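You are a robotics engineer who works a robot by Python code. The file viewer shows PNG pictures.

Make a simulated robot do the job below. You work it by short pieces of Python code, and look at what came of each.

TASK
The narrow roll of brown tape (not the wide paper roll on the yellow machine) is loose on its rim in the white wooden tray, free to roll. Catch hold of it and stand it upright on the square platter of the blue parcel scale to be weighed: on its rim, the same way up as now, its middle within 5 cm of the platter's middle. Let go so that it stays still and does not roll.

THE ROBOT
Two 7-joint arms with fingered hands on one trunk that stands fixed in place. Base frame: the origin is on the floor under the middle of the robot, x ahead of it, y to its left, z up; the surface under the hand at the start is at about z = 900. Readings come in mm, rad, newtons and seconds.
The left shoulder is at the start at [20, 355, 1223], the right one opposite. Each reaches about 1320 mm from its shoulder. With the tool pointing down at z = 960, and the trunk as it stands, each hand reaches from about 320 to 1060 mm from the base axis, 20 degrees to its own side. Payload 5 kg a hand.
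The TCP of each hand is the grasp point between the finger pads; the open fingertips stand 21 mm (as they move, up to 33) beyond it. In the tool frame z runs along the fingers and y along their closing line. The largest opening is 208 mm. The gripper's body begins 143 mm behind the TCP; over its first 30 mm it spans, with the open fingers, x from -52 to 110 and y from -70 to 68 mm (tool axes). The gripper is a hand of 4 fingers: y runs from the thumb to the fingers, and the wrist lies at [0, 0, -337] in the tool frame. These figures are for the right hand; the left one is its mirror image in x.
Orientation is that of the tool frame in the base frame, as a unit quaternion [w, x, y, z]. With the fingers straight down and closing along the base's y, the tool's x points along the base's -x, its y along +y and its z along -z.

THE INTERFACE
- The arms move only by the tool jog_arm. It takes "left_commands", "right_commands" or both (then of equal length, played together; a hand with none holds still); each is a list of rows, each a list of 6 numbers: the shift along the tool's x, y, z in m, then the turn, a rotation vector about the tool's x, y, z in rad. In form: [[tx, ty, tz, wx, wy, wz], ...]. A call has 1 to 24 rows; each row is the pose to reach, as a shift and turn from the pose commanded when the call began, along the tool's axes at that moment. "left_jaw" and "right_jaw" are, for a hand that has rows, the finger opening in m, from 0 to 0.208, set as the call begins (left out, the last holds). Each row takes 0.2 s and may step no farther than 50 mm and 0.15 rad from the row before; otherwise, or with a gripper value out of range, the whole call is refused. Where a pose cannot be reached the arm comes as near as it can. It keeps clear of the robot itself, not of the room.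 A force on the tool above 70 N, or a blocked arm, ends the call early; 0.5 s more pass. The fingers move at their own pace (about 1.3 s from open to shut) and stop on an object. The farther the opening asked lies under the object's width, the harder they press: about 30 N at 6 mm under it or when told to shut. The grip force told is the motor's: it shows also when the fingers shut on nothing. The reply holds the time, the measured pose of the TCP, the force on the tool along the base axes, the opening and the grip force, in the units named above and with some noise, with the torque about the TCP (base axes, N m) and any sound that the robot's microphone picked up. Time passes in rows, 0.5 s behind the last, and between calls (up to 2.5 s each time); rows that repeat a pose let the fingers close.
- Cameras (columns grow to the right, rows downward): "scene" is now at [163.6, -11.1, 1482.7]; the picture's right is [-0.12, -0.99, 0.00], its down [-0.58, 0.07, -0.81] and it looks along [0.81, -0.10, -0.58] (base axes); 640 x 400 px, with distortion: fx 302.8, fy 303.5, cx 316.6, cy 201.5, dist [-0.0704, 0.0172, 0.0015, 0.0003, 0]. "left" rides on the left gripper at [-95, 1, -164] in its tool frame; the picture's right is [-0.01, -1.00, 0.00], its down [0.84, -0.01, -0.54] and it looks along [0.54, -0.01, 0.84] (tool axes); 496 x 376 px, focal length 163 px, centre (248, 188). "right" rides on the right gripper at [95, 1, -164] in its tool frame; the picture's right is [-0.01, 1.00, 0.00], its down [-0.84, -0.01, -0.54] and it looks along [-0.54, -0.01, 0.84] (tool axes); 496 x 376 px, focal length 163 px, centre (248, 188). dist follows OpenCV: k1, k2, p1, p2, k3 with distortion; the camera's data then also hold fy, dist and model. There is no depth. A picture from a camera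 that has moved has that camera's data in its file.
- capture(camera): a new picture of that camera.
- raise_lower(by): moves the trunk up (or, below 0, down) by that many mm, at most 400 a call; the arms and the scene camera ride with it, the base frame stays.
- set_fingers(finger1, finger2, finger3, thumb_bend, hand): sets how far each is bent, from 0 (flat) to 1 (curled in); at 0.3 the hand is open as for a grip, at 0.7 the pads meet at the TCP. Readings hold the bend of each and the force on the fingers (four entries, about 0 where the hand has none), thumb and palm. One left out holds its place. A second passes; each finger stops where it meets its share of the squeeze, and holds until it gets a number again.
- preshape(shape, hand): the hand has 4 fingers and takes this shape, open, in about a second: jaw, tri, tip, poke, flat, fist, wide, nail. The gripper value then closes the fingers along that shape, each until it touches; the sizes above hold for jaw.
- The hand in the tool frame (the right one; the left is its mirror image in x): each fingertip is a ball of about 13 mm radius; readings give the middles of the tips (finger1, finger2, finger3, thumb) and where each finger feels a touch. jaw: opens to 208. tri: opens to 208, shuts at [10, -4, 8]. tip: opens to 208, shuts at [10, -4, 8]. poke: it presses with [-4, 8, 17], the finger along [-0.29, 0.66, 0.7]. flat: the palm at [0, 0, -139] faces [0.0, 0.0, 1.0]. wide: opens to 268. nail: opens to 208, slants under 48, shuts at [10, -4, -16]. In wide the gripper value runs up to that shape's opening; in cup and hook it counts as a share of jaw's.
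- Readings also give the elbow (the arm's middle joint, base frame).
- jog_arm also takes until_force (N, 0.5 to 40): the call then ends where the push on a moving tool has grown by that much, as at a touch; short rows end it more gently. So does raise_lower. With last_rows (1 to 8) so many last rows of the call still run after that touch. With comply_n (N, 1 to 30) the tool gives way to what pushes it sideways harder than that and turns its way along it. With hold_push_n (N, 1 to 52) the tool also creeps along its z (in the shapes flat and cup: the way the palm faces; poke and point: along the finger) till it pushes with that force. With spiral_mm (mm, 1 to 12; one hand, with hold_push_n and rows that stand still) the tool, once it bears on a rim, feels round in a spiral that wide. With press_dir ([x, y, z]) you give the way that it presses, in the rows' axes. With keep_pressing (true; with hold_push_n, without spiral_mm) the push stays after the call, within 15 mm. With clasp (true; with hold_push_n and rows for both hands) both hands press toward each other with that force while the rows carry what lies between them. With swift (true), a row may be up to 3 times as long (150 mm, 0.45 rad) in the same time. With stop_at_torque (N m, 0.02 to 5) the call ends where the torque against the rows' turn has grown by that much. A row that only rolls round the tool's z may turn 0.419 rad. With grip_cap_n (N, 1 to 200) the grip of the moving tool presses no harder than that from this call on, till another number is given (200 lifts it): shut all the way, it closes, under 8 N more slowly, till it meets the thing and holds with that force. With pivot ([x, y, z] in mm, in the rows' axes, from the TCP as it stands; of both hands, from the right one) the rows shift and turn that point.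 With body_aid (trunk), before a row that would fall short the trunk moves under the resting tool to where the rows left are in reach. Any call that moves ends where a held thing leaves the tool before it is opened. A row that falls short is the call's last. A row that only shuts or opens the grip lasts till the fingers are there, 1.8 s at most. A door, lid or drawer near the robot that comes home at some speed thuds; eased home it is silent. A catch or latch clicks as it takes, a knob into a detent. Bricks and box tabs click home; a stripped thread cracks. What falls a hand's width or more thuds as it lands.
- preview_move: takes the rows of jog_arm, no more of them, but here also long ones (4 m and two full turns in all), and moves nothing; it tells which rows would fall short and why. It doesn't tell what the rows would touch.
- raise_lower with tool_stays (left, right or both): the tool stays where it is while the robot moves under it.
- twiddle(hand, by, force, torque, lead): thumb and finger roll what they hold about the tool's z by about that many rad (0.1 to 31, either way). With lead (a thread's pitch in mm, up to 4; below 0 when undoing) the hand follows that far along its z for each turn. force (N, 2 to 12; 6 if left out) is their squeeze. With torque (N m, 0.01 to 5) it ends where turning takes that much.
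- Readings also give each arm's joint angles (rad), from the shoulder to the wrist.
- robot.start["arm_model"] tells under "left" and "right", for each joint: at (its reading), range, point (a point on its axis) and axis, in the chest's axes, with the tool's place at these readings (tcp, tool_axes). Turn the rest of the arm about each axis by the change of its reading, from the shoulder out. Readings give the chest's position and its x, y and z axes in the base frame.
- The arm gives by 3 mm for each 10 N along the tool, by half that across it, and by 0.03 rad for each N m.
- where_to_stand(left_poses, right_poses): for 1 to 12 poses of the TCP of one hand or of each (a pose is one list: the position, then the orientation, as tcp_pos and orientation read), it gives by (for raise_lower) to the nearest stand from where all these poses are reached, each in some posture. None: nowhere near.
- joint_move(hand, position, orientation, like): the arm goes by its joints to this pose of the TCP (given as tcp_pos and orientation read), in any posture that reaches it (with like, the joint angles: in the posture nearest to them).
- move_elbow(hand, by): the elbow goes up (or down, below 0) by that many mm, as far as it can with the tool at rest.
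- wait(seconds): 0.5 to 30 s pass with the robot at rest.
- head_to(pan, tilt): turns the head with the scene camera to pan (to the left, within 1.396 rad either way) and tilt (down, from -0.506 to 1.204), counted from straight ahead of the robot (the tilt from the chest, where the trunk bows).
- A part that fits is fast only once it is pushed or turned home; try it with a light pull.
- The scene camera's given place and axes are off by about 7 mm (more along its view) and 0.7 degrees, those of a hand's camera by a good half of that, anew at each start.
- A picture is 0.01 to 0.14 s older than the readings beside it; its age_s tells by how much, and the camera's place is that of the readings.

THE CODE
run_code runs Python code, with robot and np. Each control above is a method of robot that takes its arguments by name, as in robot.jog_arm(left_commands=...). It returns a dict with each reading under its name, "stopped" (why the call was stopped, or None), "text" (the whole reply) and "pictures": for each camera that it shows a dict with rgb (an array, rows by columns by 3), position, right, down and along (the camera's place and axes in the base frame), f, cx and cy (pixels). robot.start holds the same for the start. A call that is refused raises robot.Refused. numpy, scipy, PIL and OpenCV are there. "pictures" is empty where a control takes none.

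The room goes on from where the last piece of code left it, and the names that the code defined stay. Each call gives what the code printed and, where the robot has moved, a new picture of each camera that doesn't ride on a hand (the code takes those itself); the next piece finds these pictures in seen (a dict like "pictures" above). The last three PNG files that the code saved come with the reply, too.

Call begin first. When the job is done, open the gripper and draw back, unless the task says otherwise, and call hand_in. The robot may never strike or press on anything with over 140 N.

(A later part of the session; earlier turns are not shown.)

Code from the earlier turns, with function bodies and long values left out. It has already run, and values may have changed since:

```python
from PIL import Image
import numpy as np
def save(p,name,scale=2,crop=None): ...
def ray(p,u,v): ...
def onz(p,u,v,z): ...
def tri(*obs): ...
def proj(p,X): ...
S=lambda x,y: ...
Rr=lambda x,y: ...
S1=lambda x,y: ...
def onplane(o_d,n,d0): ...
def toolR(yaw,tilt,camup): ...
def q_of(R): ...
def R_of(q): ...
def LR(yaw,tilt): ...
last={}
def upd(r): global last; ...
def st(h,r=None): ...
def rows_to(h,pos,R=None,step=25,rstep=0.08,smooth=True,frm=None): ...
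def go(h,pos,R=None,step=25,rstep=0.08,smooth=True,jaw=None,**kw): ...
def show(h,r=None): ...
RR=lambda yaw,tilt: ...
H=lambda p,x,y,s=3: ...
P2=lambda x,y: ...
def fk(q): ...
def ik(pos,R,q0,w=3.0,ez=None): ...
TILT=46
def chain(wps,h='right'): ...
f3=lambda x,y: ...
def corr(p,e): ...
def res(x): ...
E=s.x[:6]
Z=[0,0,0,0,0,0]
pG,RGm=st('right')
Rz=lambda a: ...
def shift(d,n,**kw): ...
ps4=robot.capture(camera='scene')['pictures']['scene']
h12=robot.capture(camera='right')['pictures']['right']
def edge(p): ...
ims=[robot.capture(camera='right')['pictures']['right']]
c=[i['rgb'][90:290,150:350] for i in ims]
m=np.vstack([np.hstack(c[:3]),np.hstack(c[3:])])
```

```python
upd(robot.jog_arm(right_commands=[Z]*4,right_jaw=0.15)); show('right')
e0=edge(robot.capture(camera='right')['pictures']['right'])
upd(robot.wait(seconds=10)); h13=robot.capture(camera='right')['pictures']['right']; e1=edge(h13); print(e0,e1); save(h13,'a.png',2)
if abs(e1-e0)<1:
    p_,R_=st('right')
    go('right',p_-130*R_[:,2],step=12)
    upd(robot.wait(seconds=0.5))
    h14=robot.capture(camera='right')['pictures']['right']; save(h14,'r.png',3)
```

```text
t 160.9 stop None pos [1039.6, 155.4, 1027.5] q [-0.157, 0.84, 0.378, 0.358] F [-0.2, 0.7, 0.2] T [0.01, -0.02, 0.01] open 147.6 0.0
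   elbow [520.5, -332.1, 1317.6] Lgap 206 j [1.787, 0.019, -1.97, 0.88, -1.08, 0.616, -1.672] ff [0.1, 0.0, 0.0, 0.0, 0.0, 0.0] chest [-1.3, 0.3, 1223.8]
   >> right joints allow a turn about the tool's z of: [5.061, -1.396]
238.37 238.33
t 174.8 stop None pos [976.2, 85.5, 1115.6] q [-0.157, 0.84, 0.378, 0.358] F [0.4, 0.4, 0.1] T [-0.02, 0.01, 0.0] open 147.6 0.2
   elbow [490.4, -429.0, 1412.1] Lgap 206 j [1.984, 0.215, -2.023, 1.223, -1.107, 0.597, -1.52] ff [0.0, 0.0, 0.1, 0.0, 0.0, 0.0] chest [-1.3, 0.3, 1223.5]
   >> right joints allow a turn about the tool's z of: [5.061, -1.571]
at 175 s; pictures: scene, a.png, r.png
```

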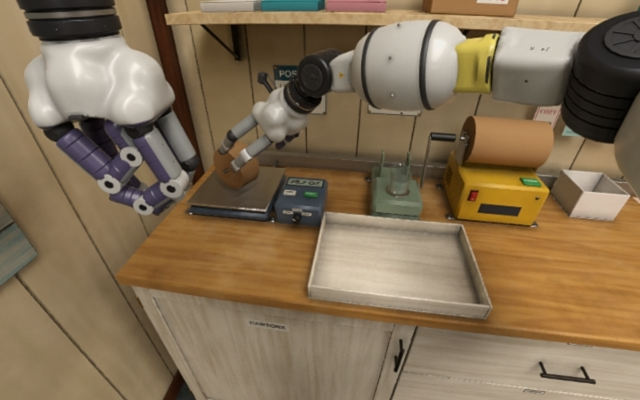

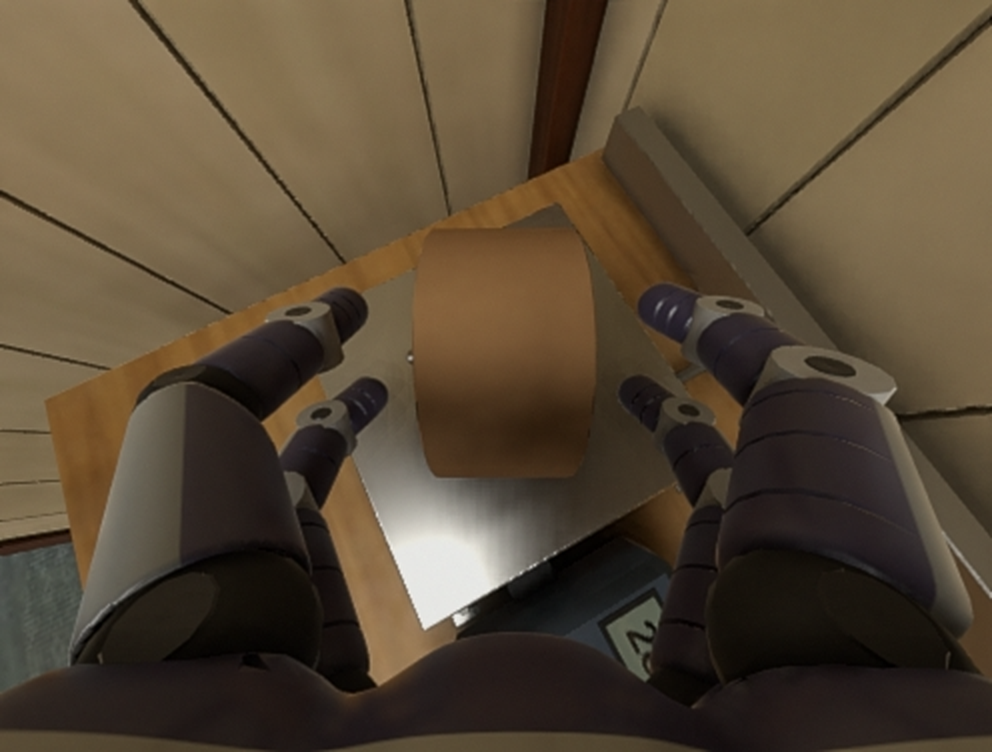

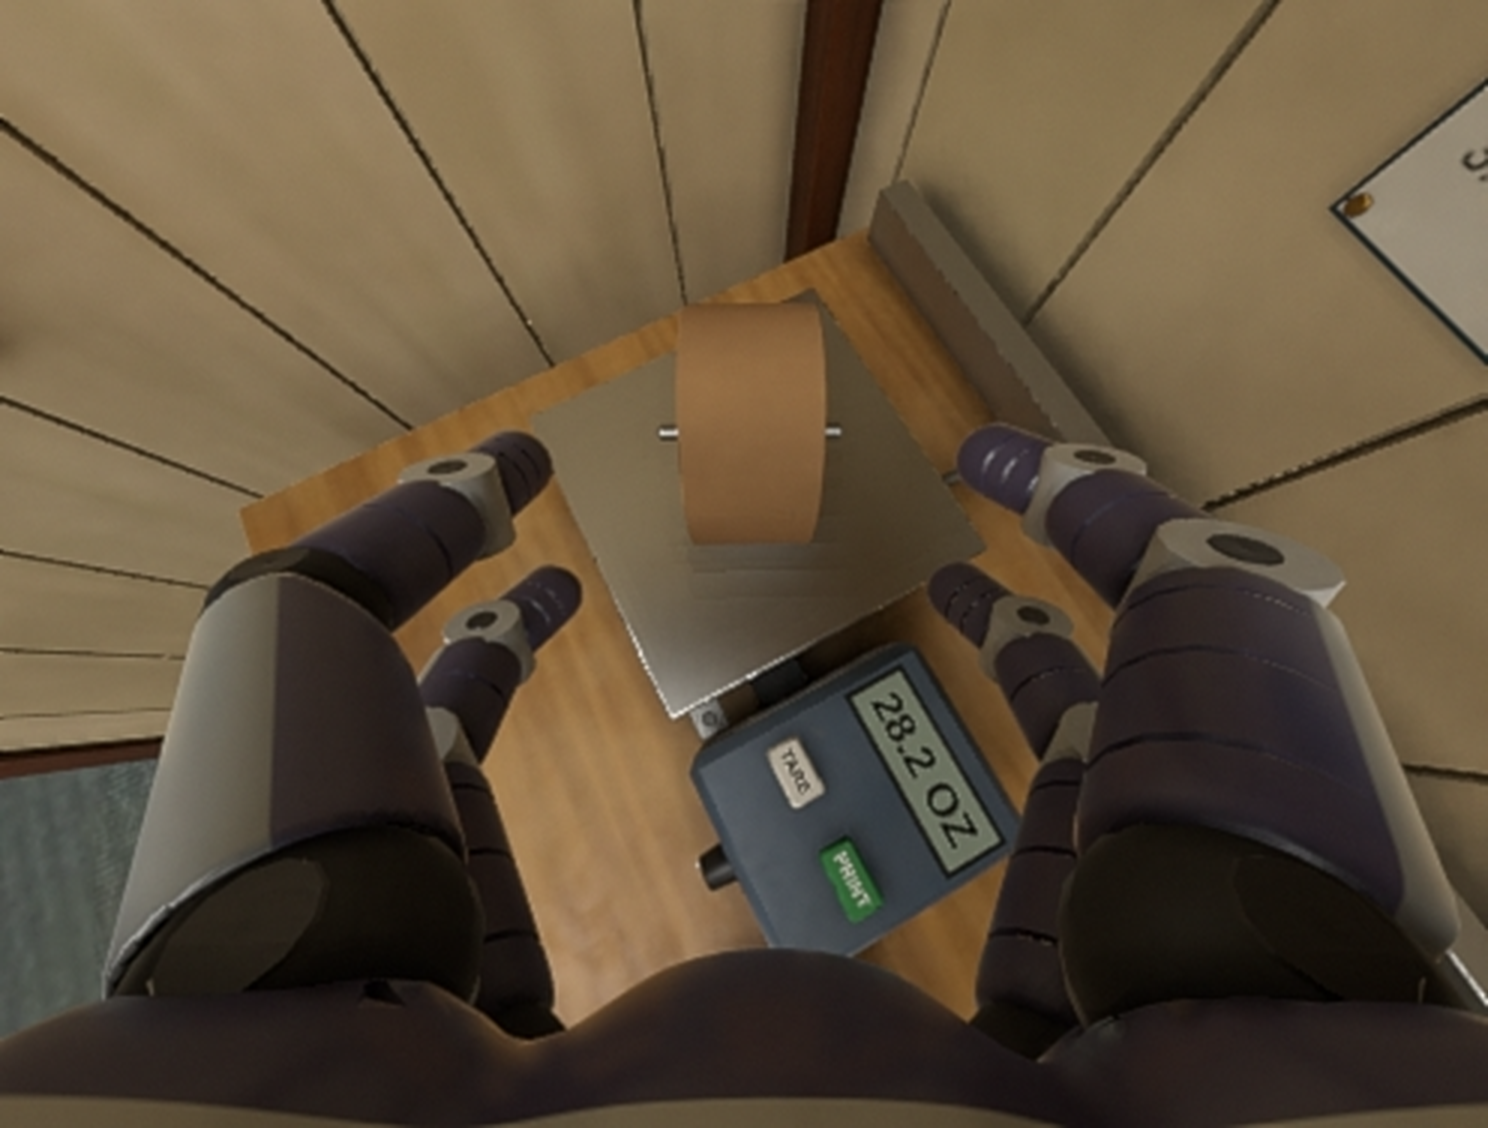

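```python
c14=corr(h14,E)
cs=np.array([onz(c14,*f3(*c),950) for c in [(673,718),(984,549),(812,288),(530,414)]]); print(cs.round(),cs.mean(0).round(1))
tips=np.array([onz(c14,*f3(*c),1022) for c in [(659,433),(841,431)]]); print(tips.round(1),tips.mean(0).round(1),'offset',np.linalg.norm((tips.mean(0)-cs.mean(0))[:2]).round(1))
go('right',[800,-120,1170],RR(58,TILT),step=20,jaw=0.208)
upd(robot.wait(seconds=0.5))
a1=robot.capture(camera='right')['pictures']['right']; s1=robot.capture(camera='scene')['pictures']['scene']
upd(robot.wait(seconds=15)); show('right')
a2=robot.capture(camera='right')['pictures']['right']; s2=robot.capture(camera='scene')['pictures']['scene']
m=np.hstack([a1['rgb'][10:170,180:340],a2['rgb'][10:170,180:340]]); Image.fromarray(m).resize((1600,800),Image.LANCZOS).save('m.png')
m=np.hstack([s1['rgb'][130:235,180:335],s2['rgb'][130:235,180:335]]); Image.fromarray(m).resize((1550,525),Image.LANCZOS).save('b.png')
```

```text
[[ 887.   66.  950.]
 [1131.    4.  950.]
 [1194.  251.  950.]
 [ 951.  315.  950.]] [1040.7  159.1  950. ]
[[ 999.2  196.1 1022. ]
 [1082.3  122.5 1022. ]] [1040.8  159.3 1022. ] offset 0.2
t 180.0 stop None pos [799.7, -120.7, 1168.5] q [-0.19, 0.804, 0.446, 0.345] F [0.1, 0.3, 0.2] T [0.02, 0.0, 0.0] open 207.0 0.1
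   elbow [360.3, -681.5, 1420.0] Lgap 209 j [2.138, 0.759, -1.974, 1.782, -1.082, 0.695, -1.705] ff [0.0, 0.0, 0.1, 0.1, 0.0, 0.1] chest [-1.3, 0.3, 1223.9]
   >> right joints allow a turn about the tool's z of: [5.236, -1.396]
t 195.5 stop None pos [799.8, -120.6, 1168.5] q [-0.189, 0.805, 0.445, 0.344] F [0.7, 0.7, -0.4] T [0.0, 0.01, 0.0] open 207.0 0.0
   elbow [360.3, -681.5, 1420.0] Lgap 207 j [2.138, 0.759, -1.974, 1.782, -1.082, 0.695, -1.705] ff [0.0, 0.0, 0.0, 0.1, 0.1, 0.1] chest [-1.3, 0.3, 1223.9]
at 196 s; pictures: scene, m.png, b.png
```

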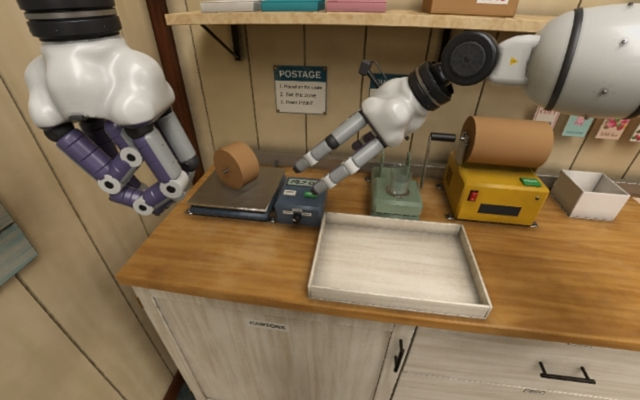

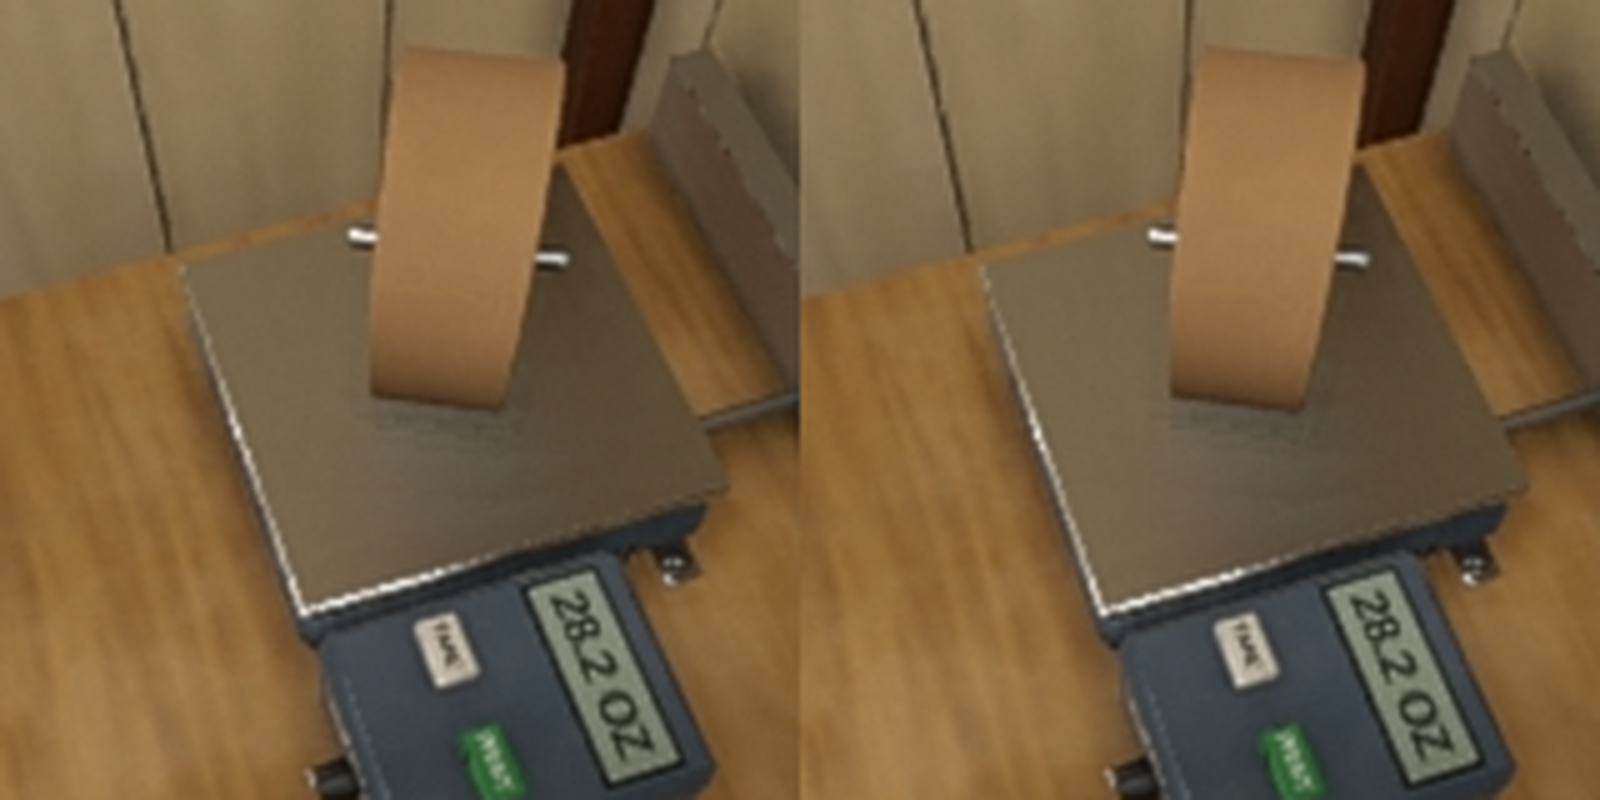

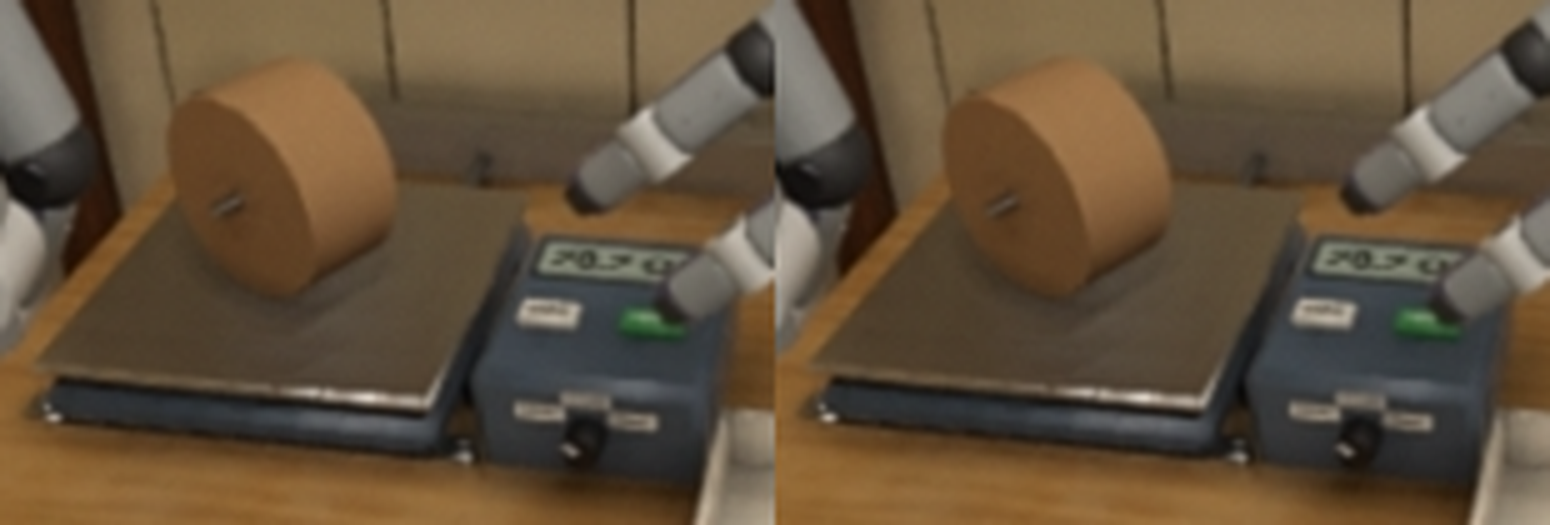

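```python
upd(robot.preshape(shape='jaw',hand='left')); show('left')
a3=robot.capture(camera='right')['pictures']['right']; save(a3,'r.png',2)
```

```text
t 196.4 stop None pos [536.1, 202.7, 1219.4] q [0.0, 0.03, 1.0, 0.003] F [-0.7, 0.4, 0.2] T [0.01, -0.04, 0.03] open 205.9 0.1
   elbow [199.0, 510.8, 1673.0] Lgap 207 j [2.824, 0.354, -2.464, 1.894, 2.639, -1.25, 2.293] ff [0.1, 0.0, 0.1, 0.1, 0.1, 0.0] chest [-1.2, 0.4, 1223.9]
at 196 s; pictures: scene, r.png
```

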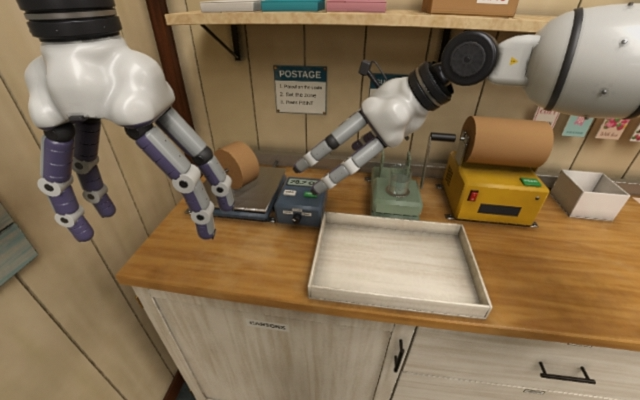

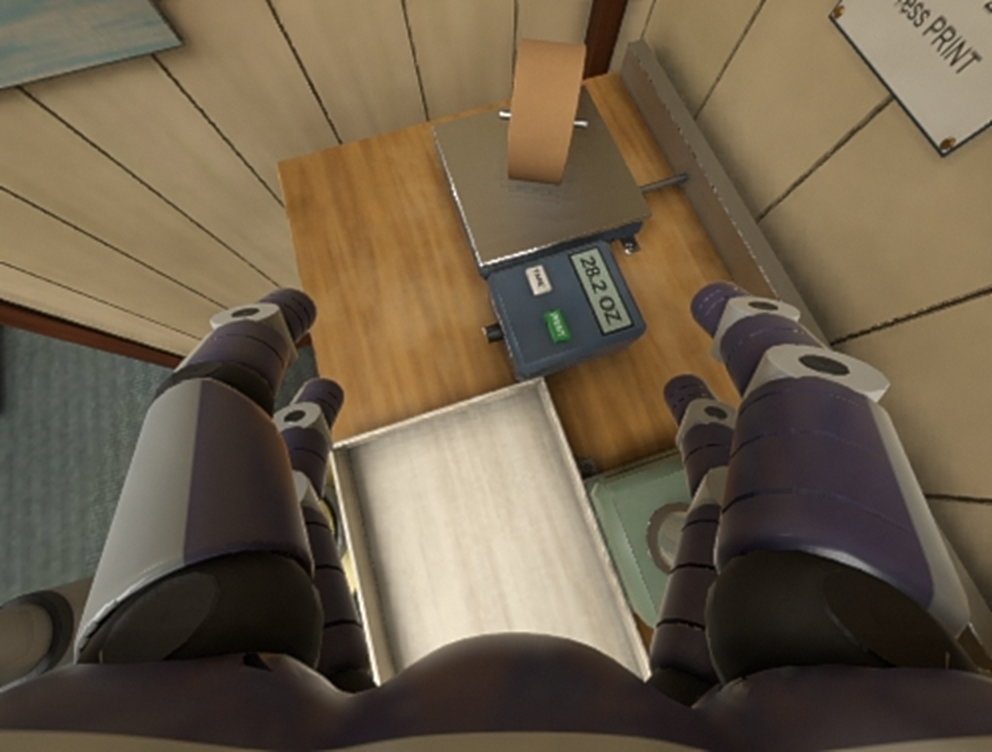

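Request:
hand_in()

```text
Handed in.
```

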